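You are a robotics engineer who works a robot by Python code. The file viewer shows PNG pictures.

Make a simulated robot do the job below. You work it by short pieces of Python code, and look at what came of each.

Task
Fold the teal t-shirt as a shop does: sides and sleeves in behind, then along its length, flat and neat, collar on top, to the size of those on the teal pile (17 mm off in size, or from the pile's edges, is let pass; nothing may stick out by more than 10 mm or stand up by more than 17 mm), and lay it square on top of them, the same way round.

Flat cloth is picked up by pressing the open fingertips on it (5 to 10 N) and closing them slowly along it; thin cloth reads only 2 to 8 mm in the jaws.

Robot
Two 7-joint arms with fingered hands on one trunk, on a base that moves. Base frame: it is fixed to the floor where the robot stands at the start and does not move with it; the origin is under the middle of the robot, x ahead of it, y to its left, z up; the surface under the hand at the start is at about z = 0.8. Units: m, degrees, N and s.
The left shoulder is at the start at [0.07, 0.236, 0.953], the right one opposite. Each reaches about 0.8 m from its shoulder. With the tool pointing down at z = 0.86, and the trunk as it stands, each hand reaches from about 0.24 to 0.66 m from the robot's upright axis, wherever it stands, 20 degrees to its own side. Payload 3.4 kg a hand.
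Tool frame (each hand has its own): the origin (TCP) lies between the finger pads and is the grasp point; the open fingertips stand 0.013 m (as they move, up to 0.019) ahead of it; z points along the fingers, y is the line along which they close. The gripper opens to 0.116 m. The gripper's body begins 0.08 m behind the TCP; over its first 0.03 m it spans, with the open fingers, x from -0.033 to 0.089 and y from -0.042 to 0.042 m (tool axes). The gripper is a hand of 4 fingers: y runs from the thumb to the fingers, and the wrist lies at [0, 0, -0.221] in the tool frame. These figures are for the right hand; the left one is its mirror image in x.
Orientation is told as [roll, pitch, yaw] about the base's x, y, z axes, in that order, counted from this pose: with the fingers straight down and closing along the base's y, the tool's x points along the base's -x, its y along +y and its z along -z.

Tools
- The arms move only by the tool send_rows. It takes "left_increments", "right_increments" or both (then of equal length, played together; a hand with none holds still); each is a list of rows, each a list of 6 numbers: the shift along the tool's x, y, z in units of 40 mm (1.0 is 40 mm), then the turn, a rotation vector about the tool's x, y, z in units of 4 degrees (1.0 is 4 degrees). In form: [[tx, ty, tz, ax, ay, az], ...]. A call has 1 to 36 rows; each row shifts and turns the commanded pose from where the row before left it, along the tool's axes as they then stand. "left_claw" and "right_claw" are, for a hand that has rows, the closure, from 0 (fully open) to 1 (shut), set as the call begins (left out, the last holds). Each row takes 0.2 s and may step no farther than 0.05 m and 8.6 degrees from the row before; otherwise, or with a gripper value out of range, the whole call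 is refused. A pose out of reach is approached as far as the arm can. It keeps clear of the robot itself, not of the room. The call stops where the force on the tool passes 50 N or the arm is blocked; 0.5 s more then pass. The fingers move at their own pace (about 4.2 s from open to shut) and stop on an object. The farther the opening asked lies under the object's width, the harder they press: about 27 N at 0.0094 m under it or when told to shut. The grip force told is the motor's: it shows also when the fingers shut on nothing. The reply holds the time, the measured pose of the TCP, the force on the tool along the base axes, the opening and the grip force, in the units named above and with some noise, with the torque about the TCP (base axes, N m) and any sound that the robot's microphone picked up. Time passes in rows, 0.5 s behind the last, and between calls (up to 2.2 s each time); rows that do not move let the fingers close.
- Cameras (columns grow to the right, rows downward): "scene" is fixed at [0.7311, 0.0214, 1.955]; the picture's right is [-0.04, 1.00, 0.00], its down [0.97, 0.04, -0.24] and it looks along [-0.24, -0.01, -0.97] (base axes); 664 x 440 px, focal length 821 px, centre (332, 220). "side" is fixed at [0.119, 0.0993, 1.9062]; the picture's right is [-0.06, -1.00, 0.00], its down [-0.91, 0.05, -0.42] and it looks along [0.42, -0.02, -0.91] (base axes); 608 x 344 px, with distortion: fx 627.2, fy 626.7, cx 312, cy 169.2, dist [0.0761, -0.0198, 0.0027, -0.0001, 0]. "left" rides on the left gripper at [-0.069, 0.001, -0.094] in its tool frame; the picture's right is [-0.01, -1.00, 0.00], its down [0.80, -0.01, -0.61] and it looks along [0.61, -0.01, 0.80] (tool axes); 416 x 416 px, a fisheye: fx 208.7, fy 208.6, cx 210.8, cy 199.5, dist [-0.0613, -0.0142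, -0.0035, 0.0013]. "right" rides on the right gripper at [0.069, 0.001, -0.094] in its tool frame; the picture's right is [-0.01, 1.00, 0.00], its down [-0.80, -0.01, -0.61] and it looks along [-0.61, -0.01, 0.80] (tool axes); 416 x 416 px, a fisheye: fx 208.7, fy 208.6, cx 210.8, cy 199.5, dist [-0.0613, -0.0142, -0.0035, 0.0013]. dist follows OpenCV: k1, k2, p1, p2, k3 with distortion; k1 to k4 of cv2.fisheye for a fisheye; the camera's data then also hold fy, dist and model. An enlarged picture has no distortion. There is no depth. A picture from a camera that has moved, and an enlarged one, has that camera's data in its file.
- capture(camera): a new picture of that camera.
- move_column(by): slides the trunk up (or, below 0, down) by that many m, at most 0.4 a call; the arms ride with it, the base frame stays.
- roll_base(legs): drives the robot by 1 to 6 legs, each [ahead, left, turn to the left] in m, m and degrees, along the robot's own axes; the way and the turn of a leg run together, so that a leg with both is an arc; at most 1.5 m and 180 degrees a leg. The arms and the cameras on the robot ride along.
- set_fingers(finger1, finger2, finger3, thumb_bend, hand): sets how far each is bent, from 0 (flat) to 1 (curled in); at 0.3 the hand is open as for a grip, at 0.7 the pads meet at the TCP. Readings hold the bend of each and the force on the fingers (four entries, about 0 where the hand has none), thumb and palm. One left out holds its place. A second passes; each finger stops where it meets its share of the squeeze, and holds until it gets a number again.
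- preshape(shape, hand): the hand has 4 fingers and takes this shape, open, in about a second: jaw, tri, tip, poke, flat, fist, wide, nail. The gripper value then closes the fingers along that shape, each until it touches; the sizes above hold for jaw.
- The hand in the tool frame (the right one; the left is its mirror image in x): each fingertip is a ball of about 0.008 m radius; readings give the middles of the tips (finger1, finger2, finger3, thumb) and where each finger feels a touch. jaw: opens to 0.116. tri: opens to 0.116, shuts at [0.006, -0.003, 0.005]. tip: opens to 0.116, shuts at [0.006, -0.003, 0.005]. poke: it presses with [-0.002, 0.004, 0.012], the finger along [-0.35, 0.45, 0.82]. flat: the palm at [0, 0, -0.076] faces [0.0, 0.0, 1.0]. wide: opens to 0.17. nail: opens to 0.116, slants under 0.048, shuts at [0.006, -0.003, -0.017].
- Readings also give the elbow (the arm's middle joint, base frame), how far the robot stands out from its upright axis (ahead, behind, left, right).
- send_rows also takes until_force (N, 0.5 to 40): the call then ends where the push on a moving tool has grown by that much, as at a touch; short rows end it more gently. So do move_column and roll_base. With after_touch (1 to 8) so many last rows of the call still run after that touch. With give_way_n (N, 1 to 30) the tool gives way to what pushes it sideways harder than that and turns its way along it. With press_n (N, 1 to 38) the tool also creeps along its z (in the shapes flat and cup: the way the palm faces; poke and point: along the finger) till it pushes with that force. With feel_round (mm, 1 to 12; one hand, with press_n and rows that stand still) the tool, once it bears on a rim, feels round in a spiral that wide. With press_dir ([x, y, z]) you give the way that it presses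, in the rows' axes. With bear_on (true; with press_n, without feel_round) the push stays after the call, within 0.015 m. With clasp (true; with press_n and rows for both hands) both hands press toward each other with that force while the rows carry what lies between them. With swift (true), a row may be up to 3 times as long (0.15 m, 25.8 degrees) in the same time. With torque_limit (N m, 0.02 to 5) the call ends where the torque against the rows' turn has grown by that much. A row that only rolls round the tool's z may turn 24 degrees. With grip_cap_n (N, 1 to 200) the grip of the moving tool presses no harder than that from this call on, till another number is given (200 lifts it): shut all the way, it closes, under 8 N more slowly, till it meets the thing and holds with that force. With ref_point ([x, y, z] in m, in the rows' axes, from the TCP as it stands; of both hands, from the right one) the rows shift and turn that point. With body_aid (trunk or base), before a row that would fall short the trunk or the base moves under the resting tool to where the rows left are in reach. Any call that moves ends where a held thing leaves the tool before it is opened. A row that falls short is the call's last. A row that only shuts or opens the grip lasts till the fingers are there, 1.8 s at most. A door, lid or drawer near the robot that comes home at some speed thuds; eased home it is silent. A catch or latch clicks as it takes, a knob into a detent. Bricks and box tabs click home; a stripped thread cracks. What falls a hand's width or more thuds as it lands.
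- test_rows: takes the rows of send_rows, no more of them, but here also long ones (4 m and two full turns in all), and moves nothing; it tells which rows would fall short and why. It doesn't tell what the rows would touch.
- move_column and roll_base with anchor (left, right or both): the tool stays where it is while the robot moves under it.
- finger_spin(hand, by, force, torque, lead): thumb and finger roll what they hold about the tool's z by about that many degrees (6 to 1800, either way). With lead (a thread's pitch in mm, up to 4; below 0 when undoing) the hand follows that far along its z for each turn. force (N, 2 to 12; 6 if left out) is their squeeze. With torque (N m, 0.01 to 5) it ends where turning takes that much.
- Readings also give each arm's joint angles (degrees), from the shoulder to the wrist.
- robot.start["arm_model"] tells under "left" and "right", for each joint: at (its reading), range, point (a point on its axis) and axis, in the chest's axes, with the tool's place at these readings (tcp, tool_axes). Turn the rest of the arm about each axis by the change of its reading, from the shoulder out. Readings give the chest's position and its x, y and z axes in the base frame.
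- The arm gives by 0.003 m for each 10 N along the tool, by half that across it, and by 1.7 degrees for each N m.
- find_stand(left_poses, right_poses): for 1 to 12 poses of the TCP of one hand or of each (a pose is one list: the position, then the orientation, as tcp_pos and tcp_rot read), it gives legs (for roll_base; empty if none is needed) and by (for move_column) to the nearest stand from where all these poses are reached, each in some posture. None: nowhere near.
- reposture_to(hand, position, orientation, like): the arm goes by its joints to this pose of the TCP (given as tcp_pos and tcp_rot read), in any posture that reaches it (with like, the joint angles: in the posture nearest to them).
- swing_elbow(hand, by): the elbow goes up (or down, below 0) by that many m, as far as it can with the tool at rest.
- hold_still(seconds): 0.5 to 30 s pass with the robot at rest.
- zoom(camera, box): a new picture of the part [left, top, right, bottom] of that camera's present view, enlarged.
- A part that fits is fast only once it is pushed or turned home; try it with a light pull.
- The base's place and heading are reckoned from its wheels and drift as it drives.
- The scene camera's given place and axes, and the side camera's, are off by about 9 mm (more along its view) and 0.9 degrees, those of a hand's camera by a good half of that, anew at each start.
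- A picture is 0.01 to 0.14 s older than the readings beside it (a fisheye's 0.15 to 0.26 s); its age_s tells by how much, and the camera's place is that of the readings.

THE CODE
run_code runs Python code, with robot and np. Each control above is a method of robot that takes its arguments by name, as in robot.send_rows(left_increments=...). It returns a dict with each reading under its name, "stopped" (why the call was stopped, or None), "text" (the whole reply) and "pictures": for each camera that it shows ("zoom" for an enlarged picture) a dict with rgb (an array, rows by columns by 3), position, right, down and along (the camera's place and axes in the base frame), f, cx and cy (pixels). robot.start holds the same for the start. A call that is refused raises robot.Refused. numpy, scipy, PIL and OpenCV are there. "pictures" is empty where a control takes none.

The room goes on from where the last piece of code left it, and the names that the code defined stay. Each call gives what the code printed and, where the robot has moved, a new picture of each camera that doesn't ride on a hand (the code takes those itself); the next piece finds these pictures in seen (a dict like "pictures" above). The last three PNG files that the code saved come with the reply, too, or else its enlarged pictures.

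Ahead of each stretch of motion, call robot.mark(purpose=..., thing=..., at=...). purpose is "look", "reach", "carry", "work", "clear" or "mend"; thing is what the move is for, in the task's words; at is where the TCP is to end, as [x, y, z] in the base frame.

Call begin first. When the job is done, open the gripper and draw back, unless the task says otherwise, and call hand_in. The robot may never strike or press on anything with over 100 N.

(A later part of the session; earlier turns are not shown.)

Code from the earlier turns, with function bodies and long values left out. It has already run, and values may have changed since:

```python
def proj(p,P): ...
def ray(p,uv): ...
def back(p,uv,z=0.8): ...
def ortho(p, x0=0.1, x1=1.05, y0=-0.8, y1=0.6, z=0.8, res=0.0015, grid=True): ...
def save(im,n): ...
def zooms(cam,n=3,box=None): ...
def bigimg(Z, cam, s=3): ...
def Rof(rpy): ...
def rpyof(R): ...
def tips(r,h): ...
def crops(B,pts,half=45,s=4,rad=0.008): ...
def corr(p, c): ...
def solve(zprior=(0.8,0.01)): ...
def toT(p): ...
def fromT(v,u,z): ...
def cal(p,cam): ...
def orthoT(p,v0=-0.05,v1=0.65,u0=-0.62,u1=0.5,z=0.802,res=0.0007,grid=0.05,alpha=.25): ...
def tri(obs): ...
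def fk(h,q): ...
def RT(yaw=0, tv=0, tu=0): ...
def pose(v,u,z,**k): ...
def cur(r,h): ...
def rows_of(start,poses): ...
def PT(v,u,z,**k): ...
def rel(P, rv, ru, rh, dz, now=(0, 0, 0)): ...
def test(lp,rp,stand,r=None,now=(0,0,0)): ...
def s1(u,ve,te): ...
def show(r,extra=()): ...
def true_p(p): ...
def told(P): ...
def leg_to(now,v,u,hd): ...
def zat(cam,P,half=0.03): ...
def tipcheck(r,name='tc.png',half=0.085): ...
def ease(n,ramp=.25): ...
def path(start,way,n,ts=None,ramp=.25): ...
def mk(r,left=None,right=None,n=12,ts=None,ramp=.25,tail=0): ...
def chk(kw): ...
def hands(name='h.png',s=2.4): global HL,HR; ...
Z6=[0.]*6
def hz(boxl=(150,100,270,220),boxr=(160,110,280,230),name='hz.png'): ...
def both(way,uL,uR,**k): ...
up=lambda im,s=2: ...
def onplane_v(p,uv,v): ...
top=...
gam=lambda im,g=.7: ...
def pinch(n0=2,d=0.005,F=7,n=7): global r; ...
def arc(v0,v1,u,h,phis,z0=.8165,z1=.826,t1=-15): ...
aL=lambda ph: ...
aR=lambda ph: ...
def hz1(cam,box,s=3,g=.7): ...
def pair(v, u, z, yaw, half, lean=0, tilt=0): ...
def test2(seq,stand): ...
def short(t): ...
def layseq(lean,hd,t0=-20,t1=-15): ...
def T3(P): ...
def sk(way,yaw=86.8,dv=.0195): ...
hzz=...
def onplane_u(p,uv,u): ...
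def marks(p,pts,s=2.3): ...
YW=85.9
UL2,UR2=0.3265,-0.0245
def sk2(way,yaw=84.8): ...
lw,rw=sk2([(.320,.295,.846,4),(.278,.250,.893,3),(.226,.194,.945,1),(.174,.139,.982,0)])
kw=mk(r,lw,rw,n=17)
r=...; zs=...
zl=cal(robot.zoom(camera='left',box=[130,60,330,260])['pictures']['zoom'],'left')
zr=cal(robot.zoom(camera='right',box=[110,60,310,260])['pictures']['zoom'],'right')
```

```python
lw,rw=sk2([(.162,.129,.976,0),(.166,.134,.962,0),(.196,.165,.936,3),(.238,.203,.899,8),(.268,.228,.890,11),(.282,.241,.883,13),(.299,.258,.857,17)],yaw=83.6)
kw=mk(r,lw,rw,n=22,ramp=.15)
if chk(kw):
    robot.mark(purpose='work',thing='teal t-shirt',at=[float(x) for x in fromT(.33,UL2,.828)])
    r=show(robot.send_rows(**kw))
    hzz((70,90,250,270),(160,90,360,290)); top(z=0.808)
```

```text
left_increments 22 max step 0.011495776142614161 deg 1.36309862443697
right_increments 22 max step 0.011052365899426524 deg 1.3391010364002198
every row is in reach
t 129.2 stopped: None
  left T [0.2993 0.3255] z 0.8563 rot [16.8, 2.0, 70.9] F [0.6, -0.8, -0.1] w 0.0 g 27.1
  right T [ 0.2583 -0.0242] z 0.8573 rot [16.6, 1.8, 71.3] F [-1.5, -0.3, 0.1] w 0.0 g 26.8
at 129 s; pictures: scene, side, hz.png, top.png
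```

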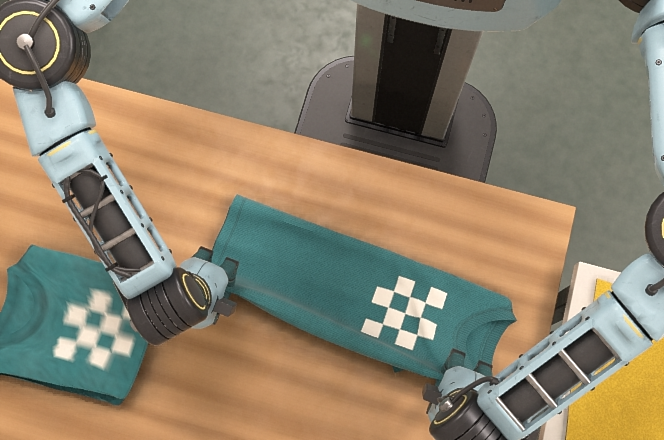

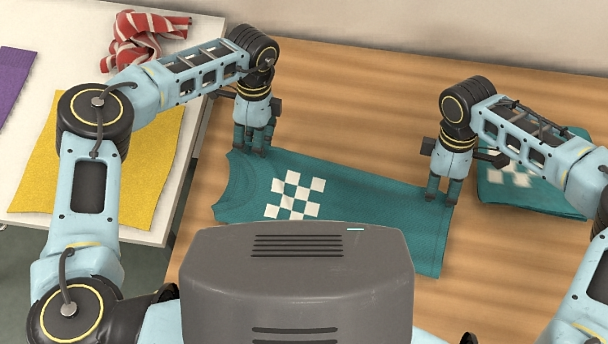

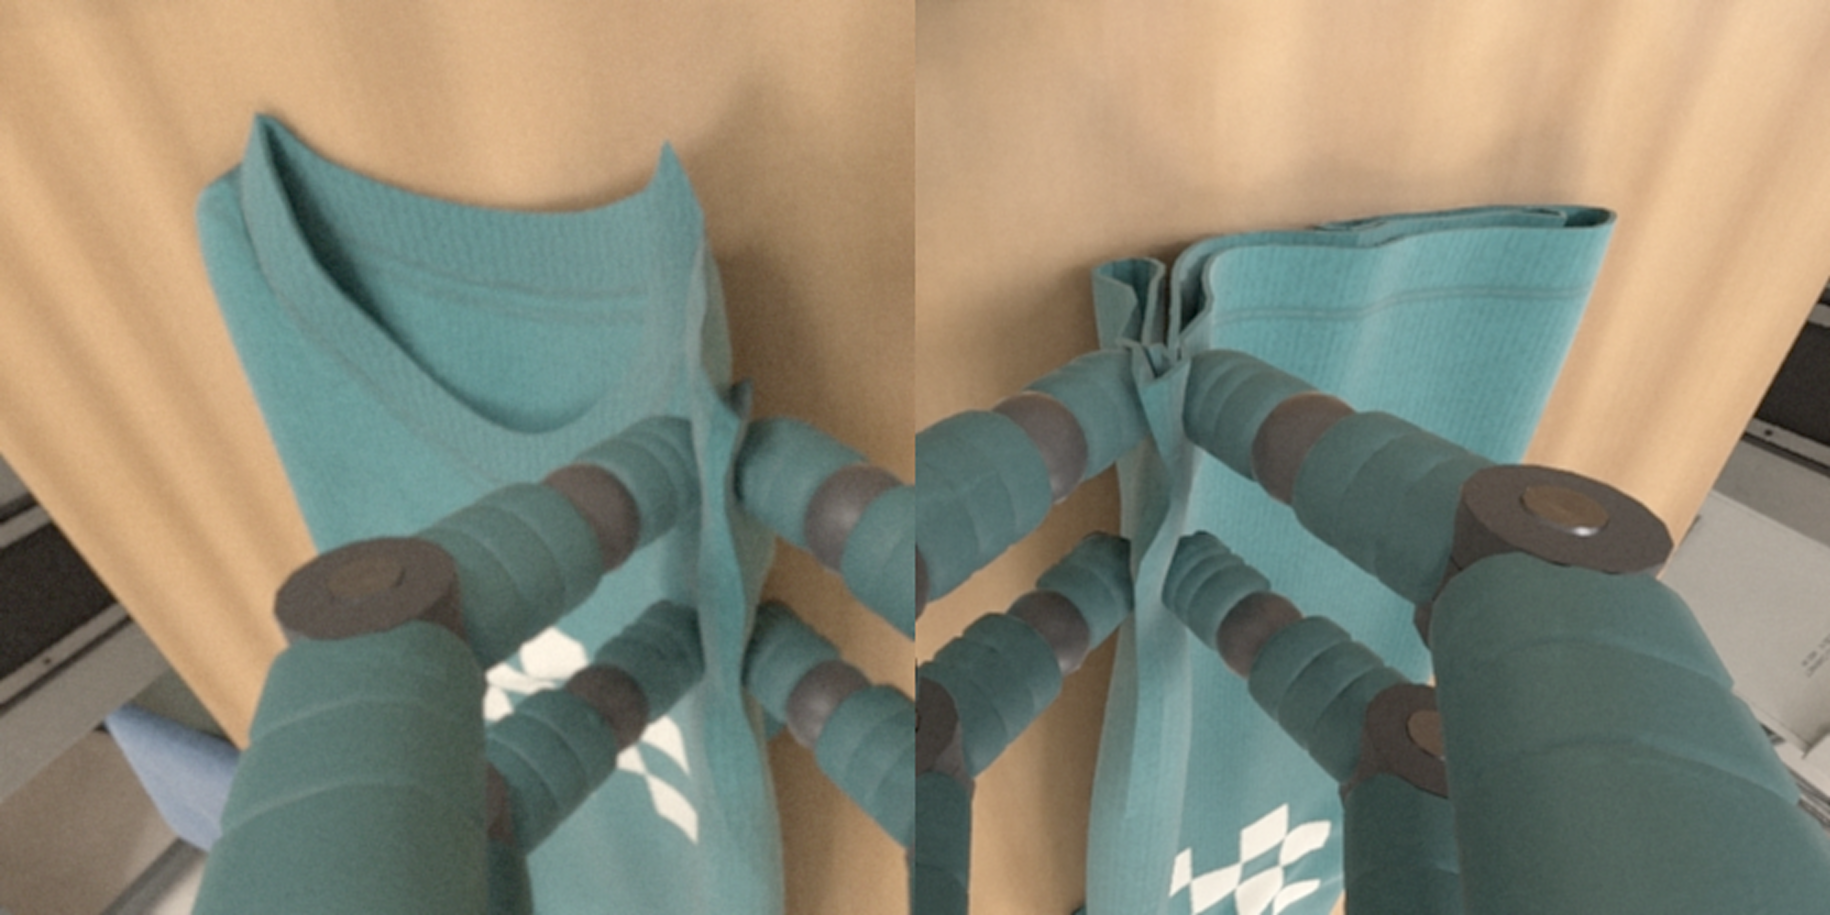

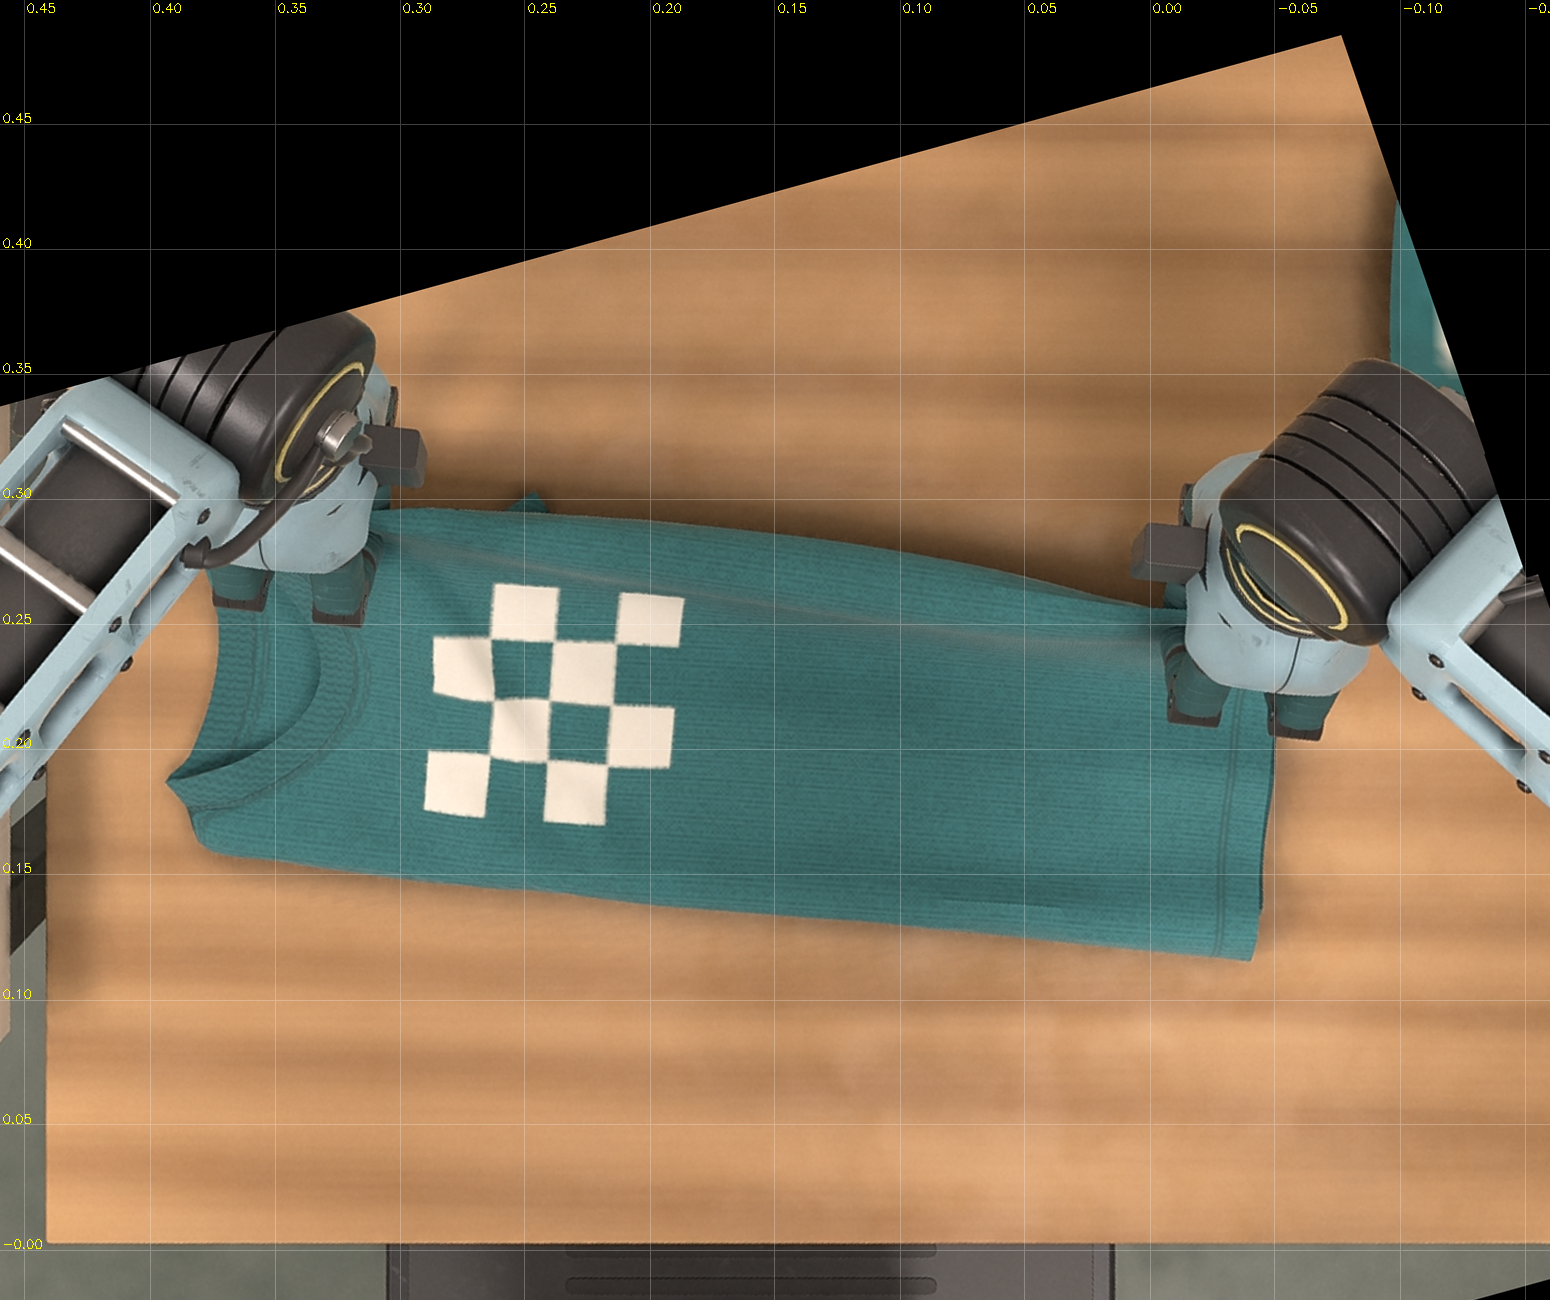

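```python
import inspect
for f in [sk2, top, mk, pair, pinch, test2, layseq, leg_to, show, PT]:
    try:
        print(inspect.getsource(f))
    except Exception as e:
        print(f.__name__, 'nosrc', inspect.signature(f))
show(r)
top('now', z=.808)
```

```text
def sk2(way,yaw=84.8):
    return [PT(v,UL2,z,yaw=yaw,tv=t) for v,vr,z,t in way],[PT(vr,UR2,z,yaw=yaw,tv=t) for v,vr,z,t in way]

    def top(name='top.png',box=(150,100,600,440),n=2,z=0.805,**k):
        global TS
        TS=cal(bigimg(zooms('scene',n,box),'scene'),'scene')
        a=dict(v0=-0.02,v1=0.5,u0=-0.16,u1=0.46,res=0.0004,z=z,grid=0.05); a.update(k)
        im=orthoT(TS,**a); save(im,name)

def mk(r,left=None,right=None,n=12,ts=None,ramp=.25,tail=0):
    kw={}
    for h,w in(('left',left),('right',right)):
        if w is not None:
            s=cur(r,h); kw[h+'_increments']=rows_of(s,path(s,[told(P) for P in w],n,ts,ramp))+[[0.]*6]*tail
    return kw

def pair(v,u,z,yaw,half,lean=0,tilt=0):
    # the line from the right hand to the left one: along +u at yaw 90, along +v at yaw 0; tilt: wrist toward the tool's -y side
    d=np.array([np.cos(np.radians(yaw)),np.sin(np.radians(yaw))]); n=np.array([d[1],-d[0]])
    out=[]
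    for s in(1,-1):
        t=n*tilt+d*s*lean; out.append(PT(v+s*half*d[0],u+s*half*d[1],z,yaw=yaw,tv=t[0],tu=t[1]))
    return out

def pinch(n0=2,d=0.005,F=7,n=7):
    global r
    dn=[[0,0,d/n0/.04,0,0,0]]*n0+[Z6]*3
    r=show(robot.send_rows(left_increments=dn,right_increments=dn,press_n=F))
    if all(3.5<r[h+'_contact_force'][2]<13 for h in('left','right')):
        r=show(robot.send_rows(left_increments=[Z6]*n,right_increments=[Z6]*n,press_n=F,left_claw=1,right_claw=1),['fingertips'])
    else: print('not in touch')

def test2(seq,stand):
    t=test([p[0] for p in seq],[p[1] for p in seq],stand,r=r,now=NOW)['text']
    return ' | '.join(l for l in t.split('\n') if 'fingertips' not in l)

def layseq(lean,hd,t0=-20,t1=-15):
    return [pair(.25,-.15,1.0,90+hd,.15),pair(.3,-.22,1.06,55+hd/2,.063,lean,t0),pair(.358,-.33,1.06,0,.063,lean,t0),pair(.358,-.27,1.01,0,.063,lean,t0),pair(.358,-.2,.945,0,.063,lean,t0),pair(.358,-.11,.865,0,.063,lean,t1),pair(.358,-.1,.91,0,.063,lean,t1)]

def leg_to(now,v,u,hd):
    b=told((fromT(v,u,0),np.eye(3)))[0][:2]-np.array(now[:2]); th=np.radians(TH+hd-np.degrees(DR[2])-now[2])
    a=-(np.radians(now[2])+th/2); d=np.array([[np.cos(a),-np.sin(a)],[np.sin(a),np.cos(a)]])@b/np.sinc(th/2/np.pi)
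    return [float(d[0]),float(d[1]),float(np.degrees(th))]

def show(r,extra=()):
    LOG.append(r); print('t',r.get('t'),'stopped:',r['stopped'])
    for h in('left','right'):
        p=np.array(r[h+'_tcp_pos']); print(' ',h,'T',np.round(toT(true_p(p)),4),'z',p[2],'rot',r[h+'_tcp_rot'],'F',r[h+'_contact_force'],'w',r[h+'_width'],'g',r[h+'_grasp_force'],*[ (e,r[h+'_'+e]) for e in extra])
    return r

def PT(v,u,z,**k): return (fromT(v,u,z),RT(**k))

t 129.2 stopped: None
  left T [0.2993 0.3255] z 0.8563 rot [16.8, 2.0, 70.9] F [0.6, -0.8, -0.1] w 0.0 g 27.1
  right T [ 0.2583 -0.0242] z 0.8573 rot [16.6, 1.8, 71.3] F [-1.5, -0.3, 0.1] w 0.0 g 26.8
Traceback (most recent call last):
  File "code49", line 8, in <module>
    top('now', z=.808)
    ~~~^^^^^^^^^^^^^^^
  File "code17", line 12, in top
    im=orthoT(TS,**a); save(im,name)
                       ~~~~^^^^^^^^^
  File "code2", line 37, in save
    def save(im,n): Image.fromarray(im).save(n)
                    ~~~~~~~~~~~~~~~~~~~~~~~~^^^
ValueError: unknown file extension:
at 129 s; pictures: 377_zoom.png, 378_zoom.png, 379_zoom.png
```

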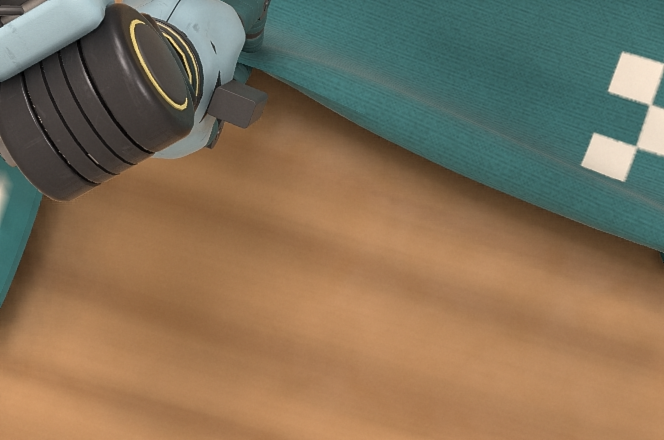

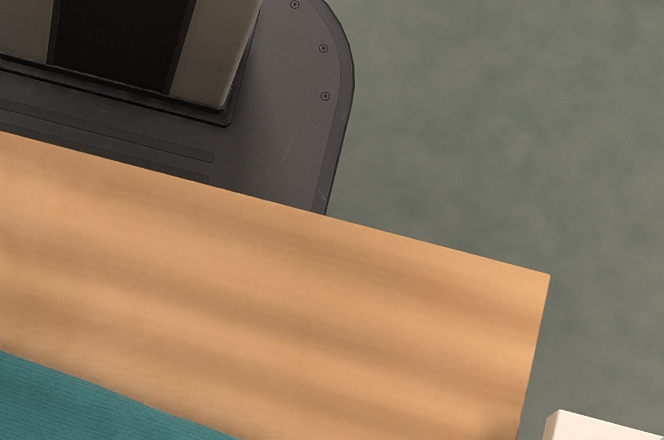

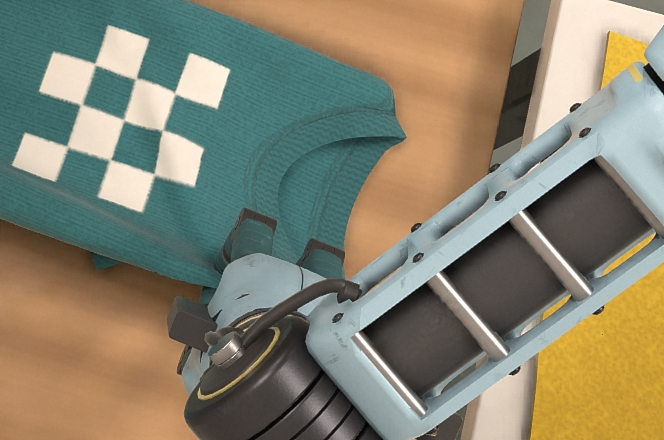

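```python
print(UL2,UR2)
top('top.png', z=.808)
```

```text
0.3265 -0.0245
at 129 s; pictures: top.png
```

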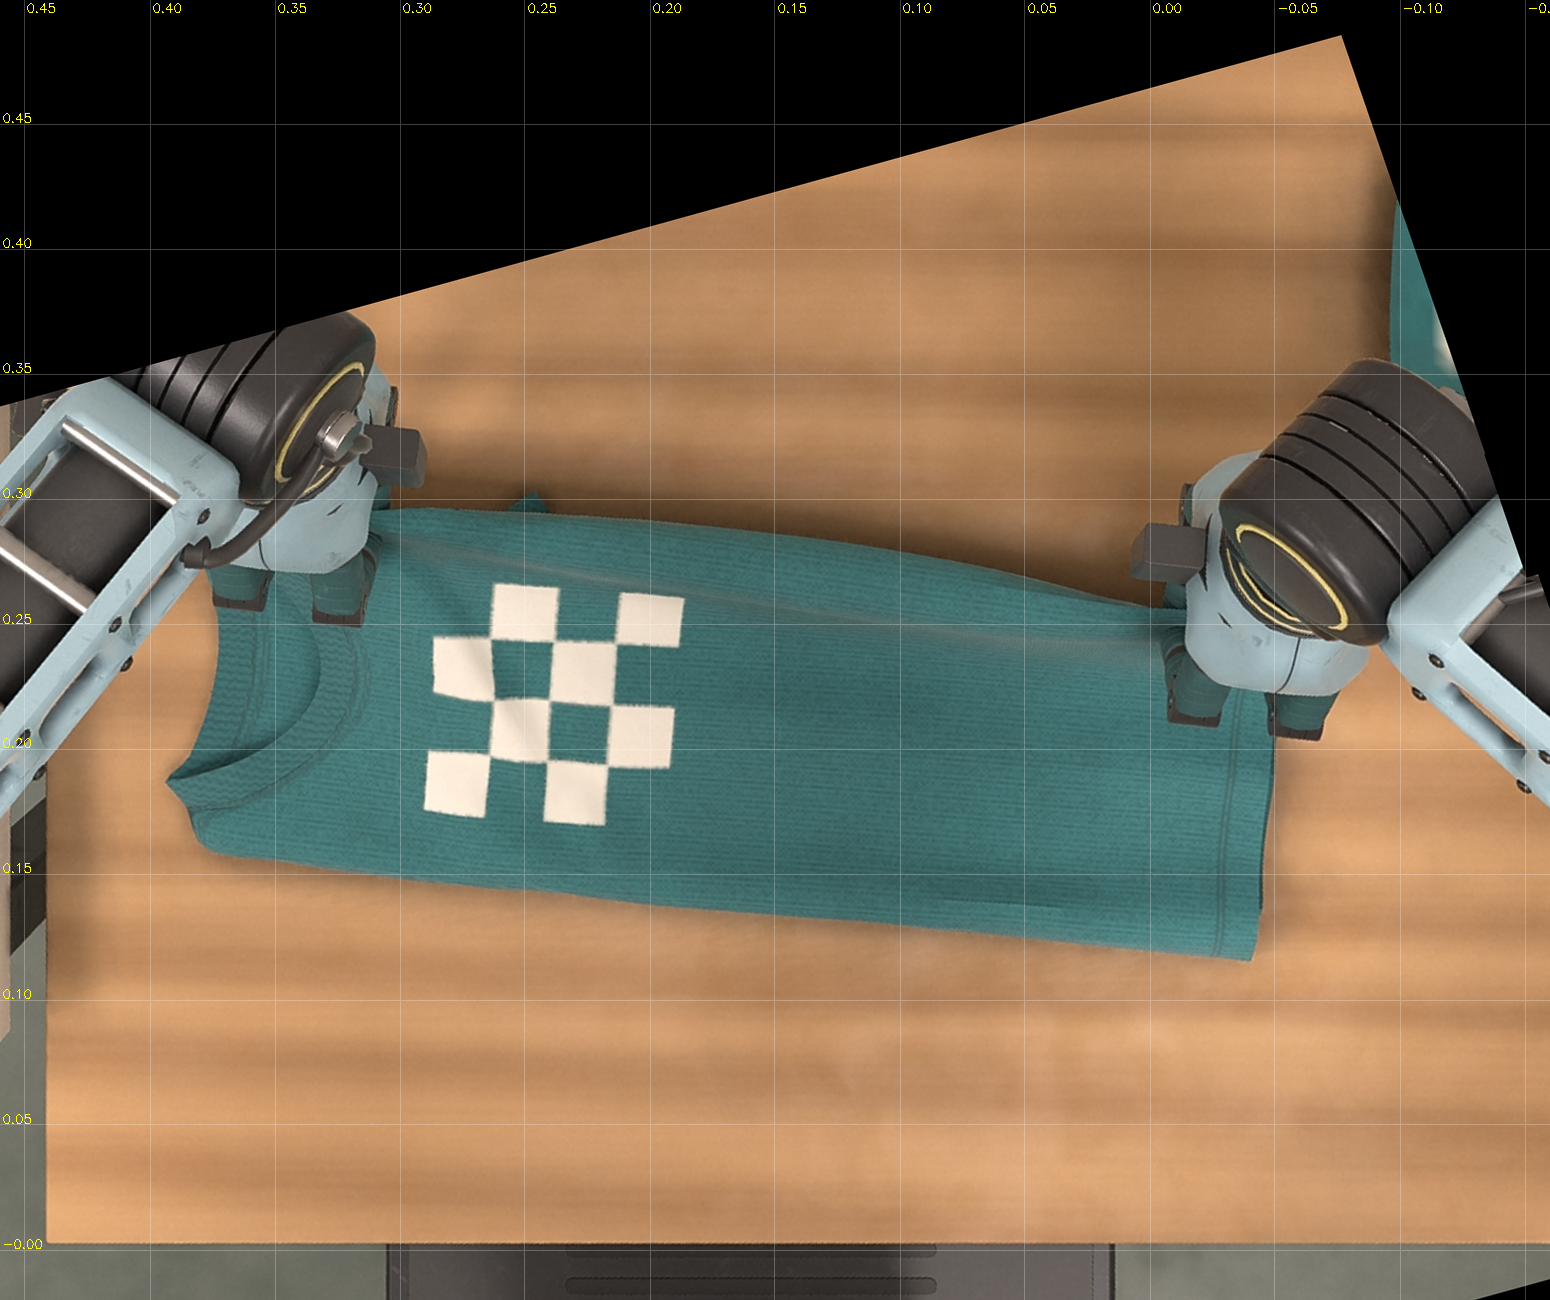

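```python
L,R_=sk2([(.310,.271,.848,20),(.324,.286,.841,23)],yaw=83.6)
kw=mk(r,L,R_,n=6)
if chk(kw):
    robot.mark(purpose='work',thing='teal t-shirt',at=[float(x) for x in L[-1][0]])
    r=show(robot.send_rows(**kw))
top('top.png', z=.808)
hands()
```

```text
left_increments 6 max step 0.0061028654948052695 deg 1.401516906974193
right_increments 6 max step 0.006730359779222992 deg 1.4339373636710926
every row is in reach
t 131.1 stopped: None
  left T [0.3257 0.3273] z 0.8407 rot [23.1, 2.5, 71.3] F [0.9, -0.8, -0.3] w 0.0 g 27.2
  right T [ 0.2858 -0.0244] z 0.8406 rot [23.1, 2.5, 71.1] F [-2.0, 0.7, -0.5] w 0.0 g 26.6
at 131 s; pictures: scene, side, top.png, h.png
```

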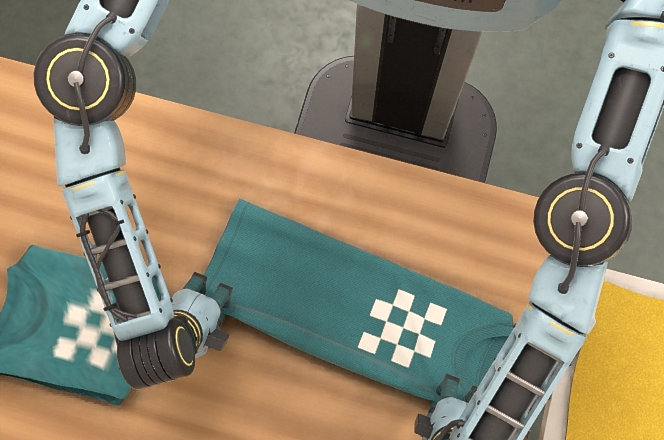

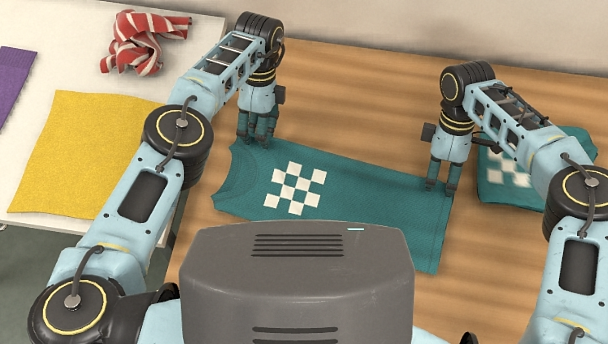

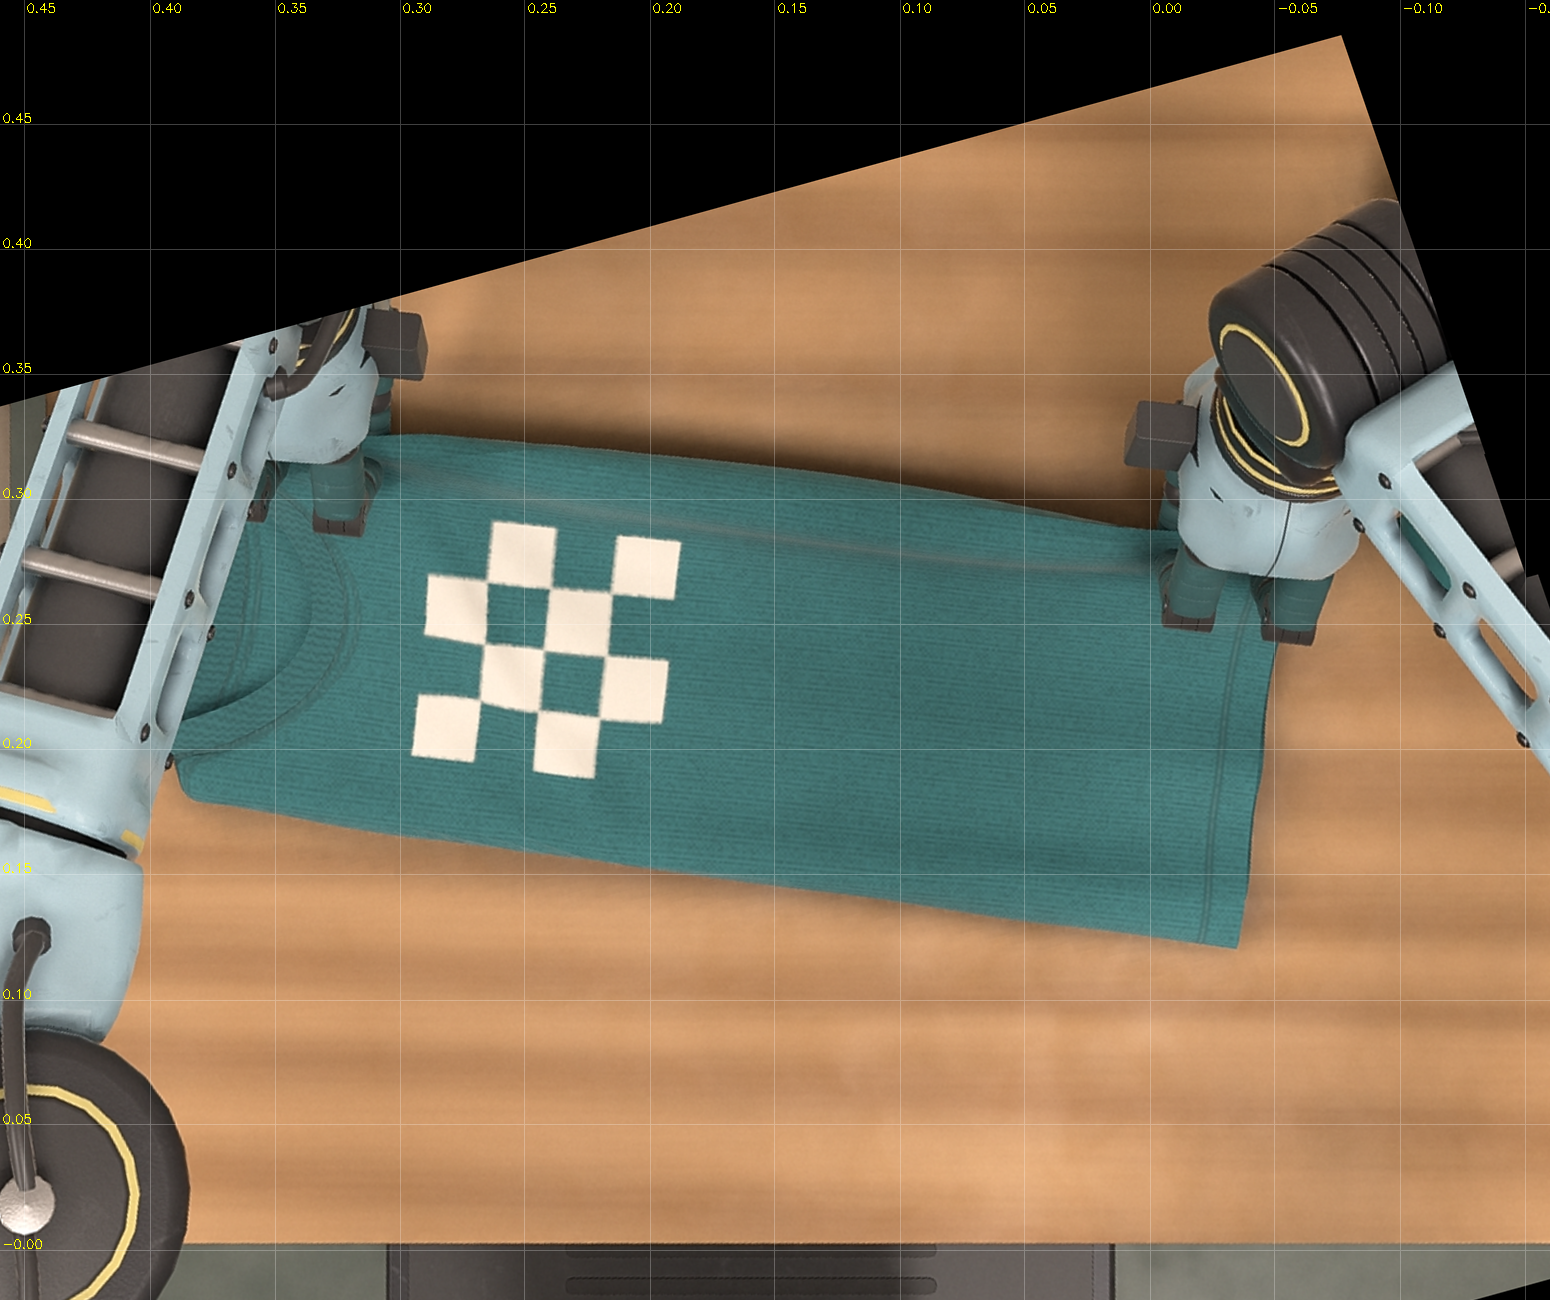

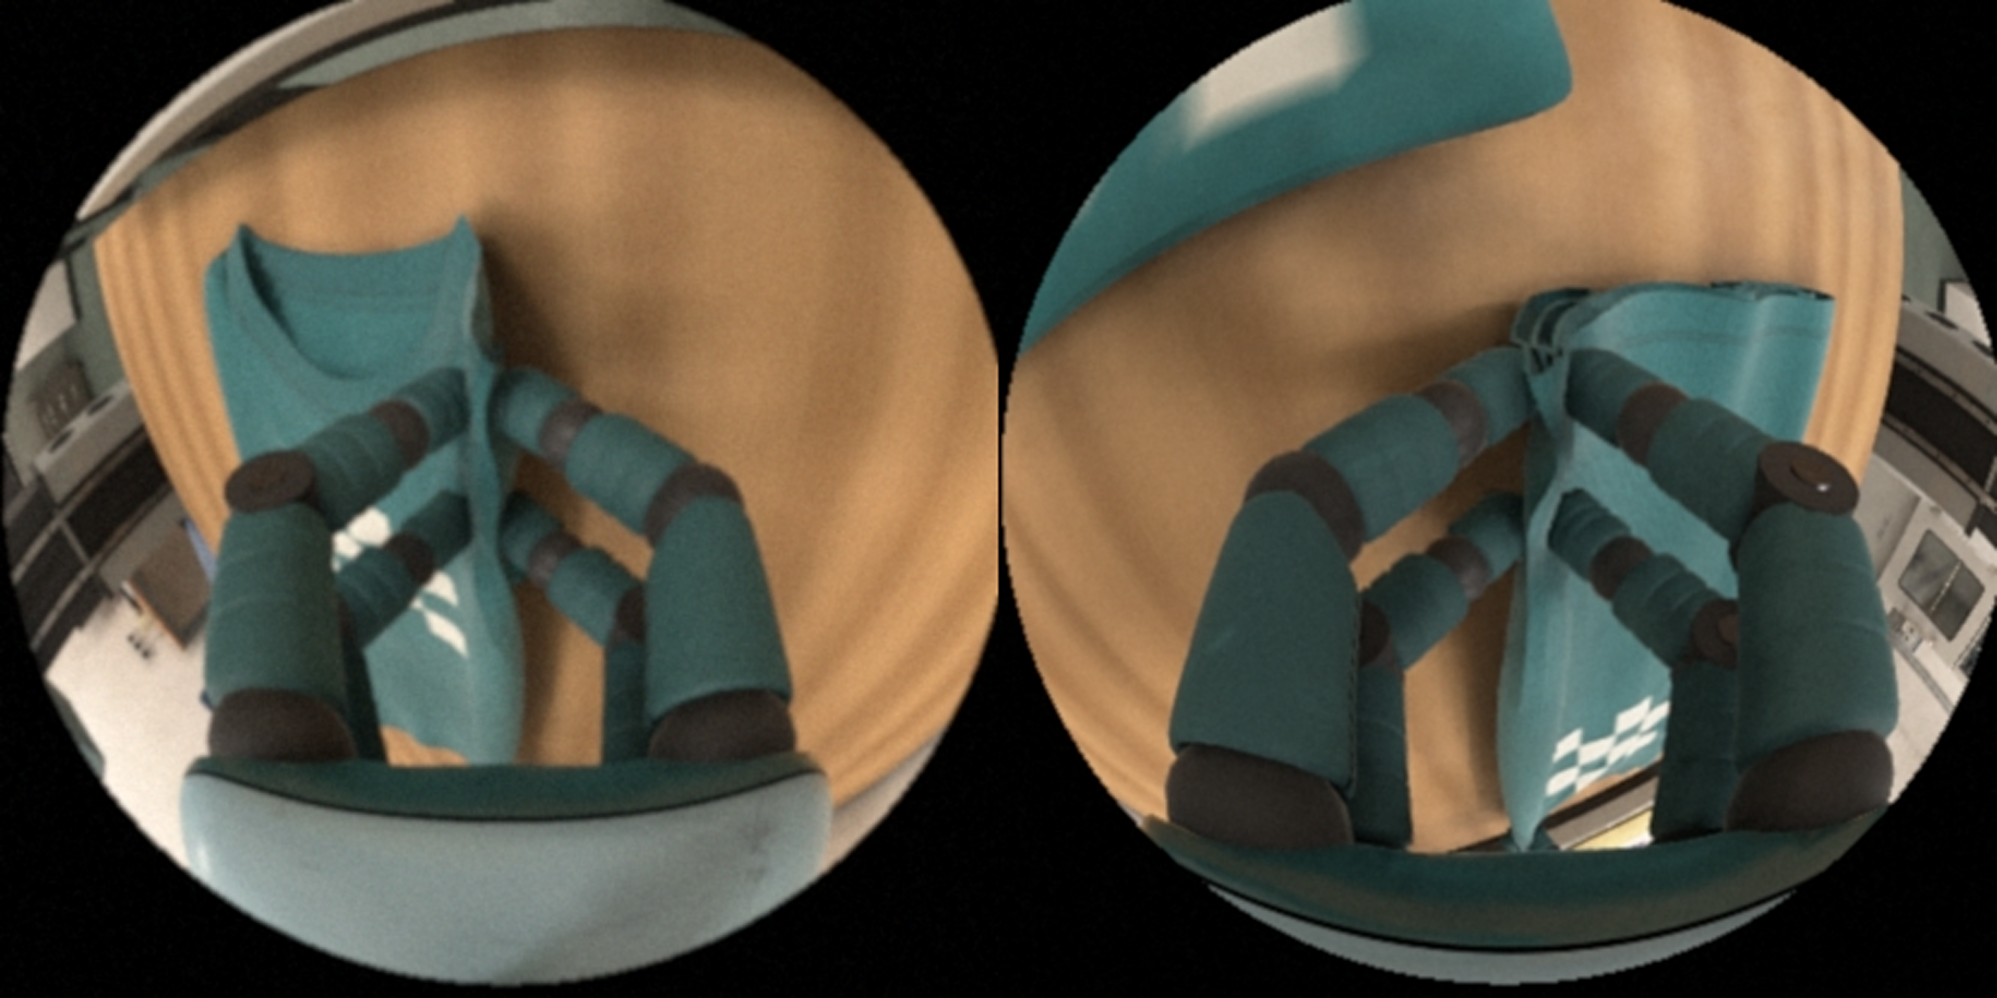

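```python
hz((70,70,250,200),(180,90,360,200))
```

```text
at 131 s; pictures: hz.png
```

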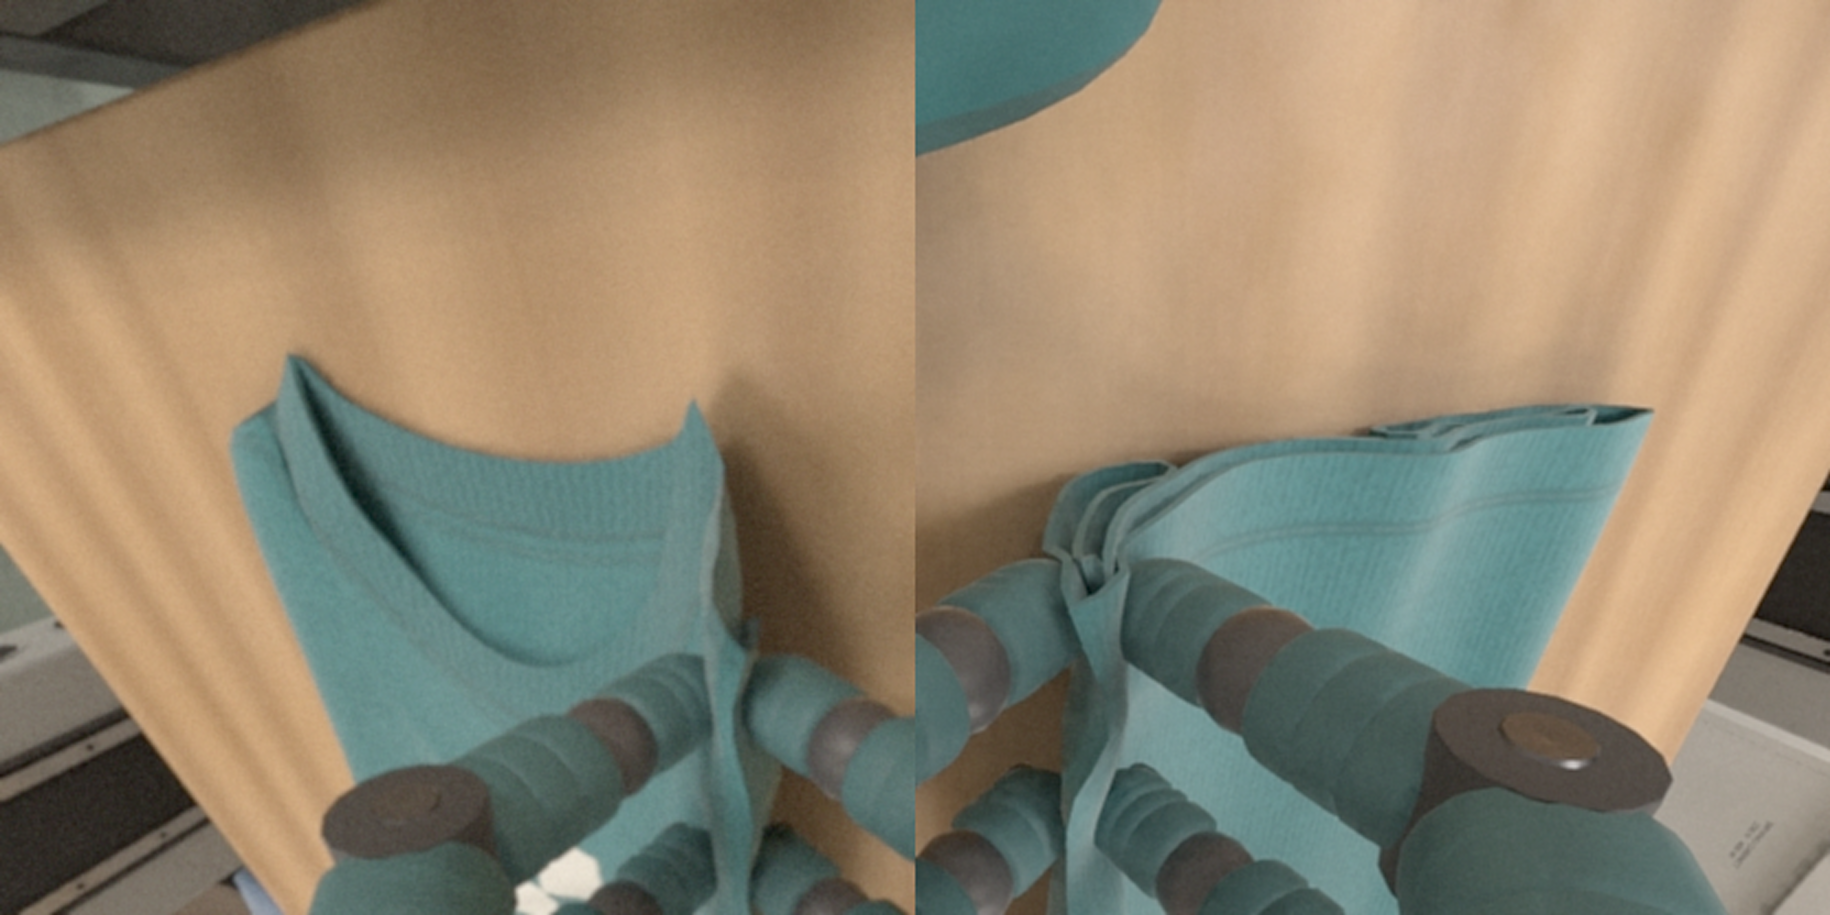

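```python
L,R_=sk2([(.3295,.289,.828,20)],yaw=83.6)
kw=mk(r,L,R_,n=4)
if chk(kw):
    robot.mark(purpose='work',thing='teal t-shirt',at=[float(x) for x in L[-1][0]])
    r=show(robot.send_rows(**kw))
top('top.png', z=.808)
hz((70,70,250,200),(180,90,360,200))
```

```text
left_increments 4 max step 0.004206356022705924 deg 1.02138943404639
right_increments 4 max step 0.004111050658627873 deg 1.0231237082938018
every row is in reach
t 133.2 stopped: None
  left T [0.3273 0.3259] z 0.8281 rot [20.0, 2.1, 71.1] F [0.9, -0.6, -0.1] w 0.0 g 26.6
  right T [ 0.2895 -0.0245] z 0.8286 rot [19.9, 2.0, 71.0] F [-1.5, -0.2, 0.0] w 0.0 g 27.2
at 133 s; pictures: scene, side, top.png, hz.png
```

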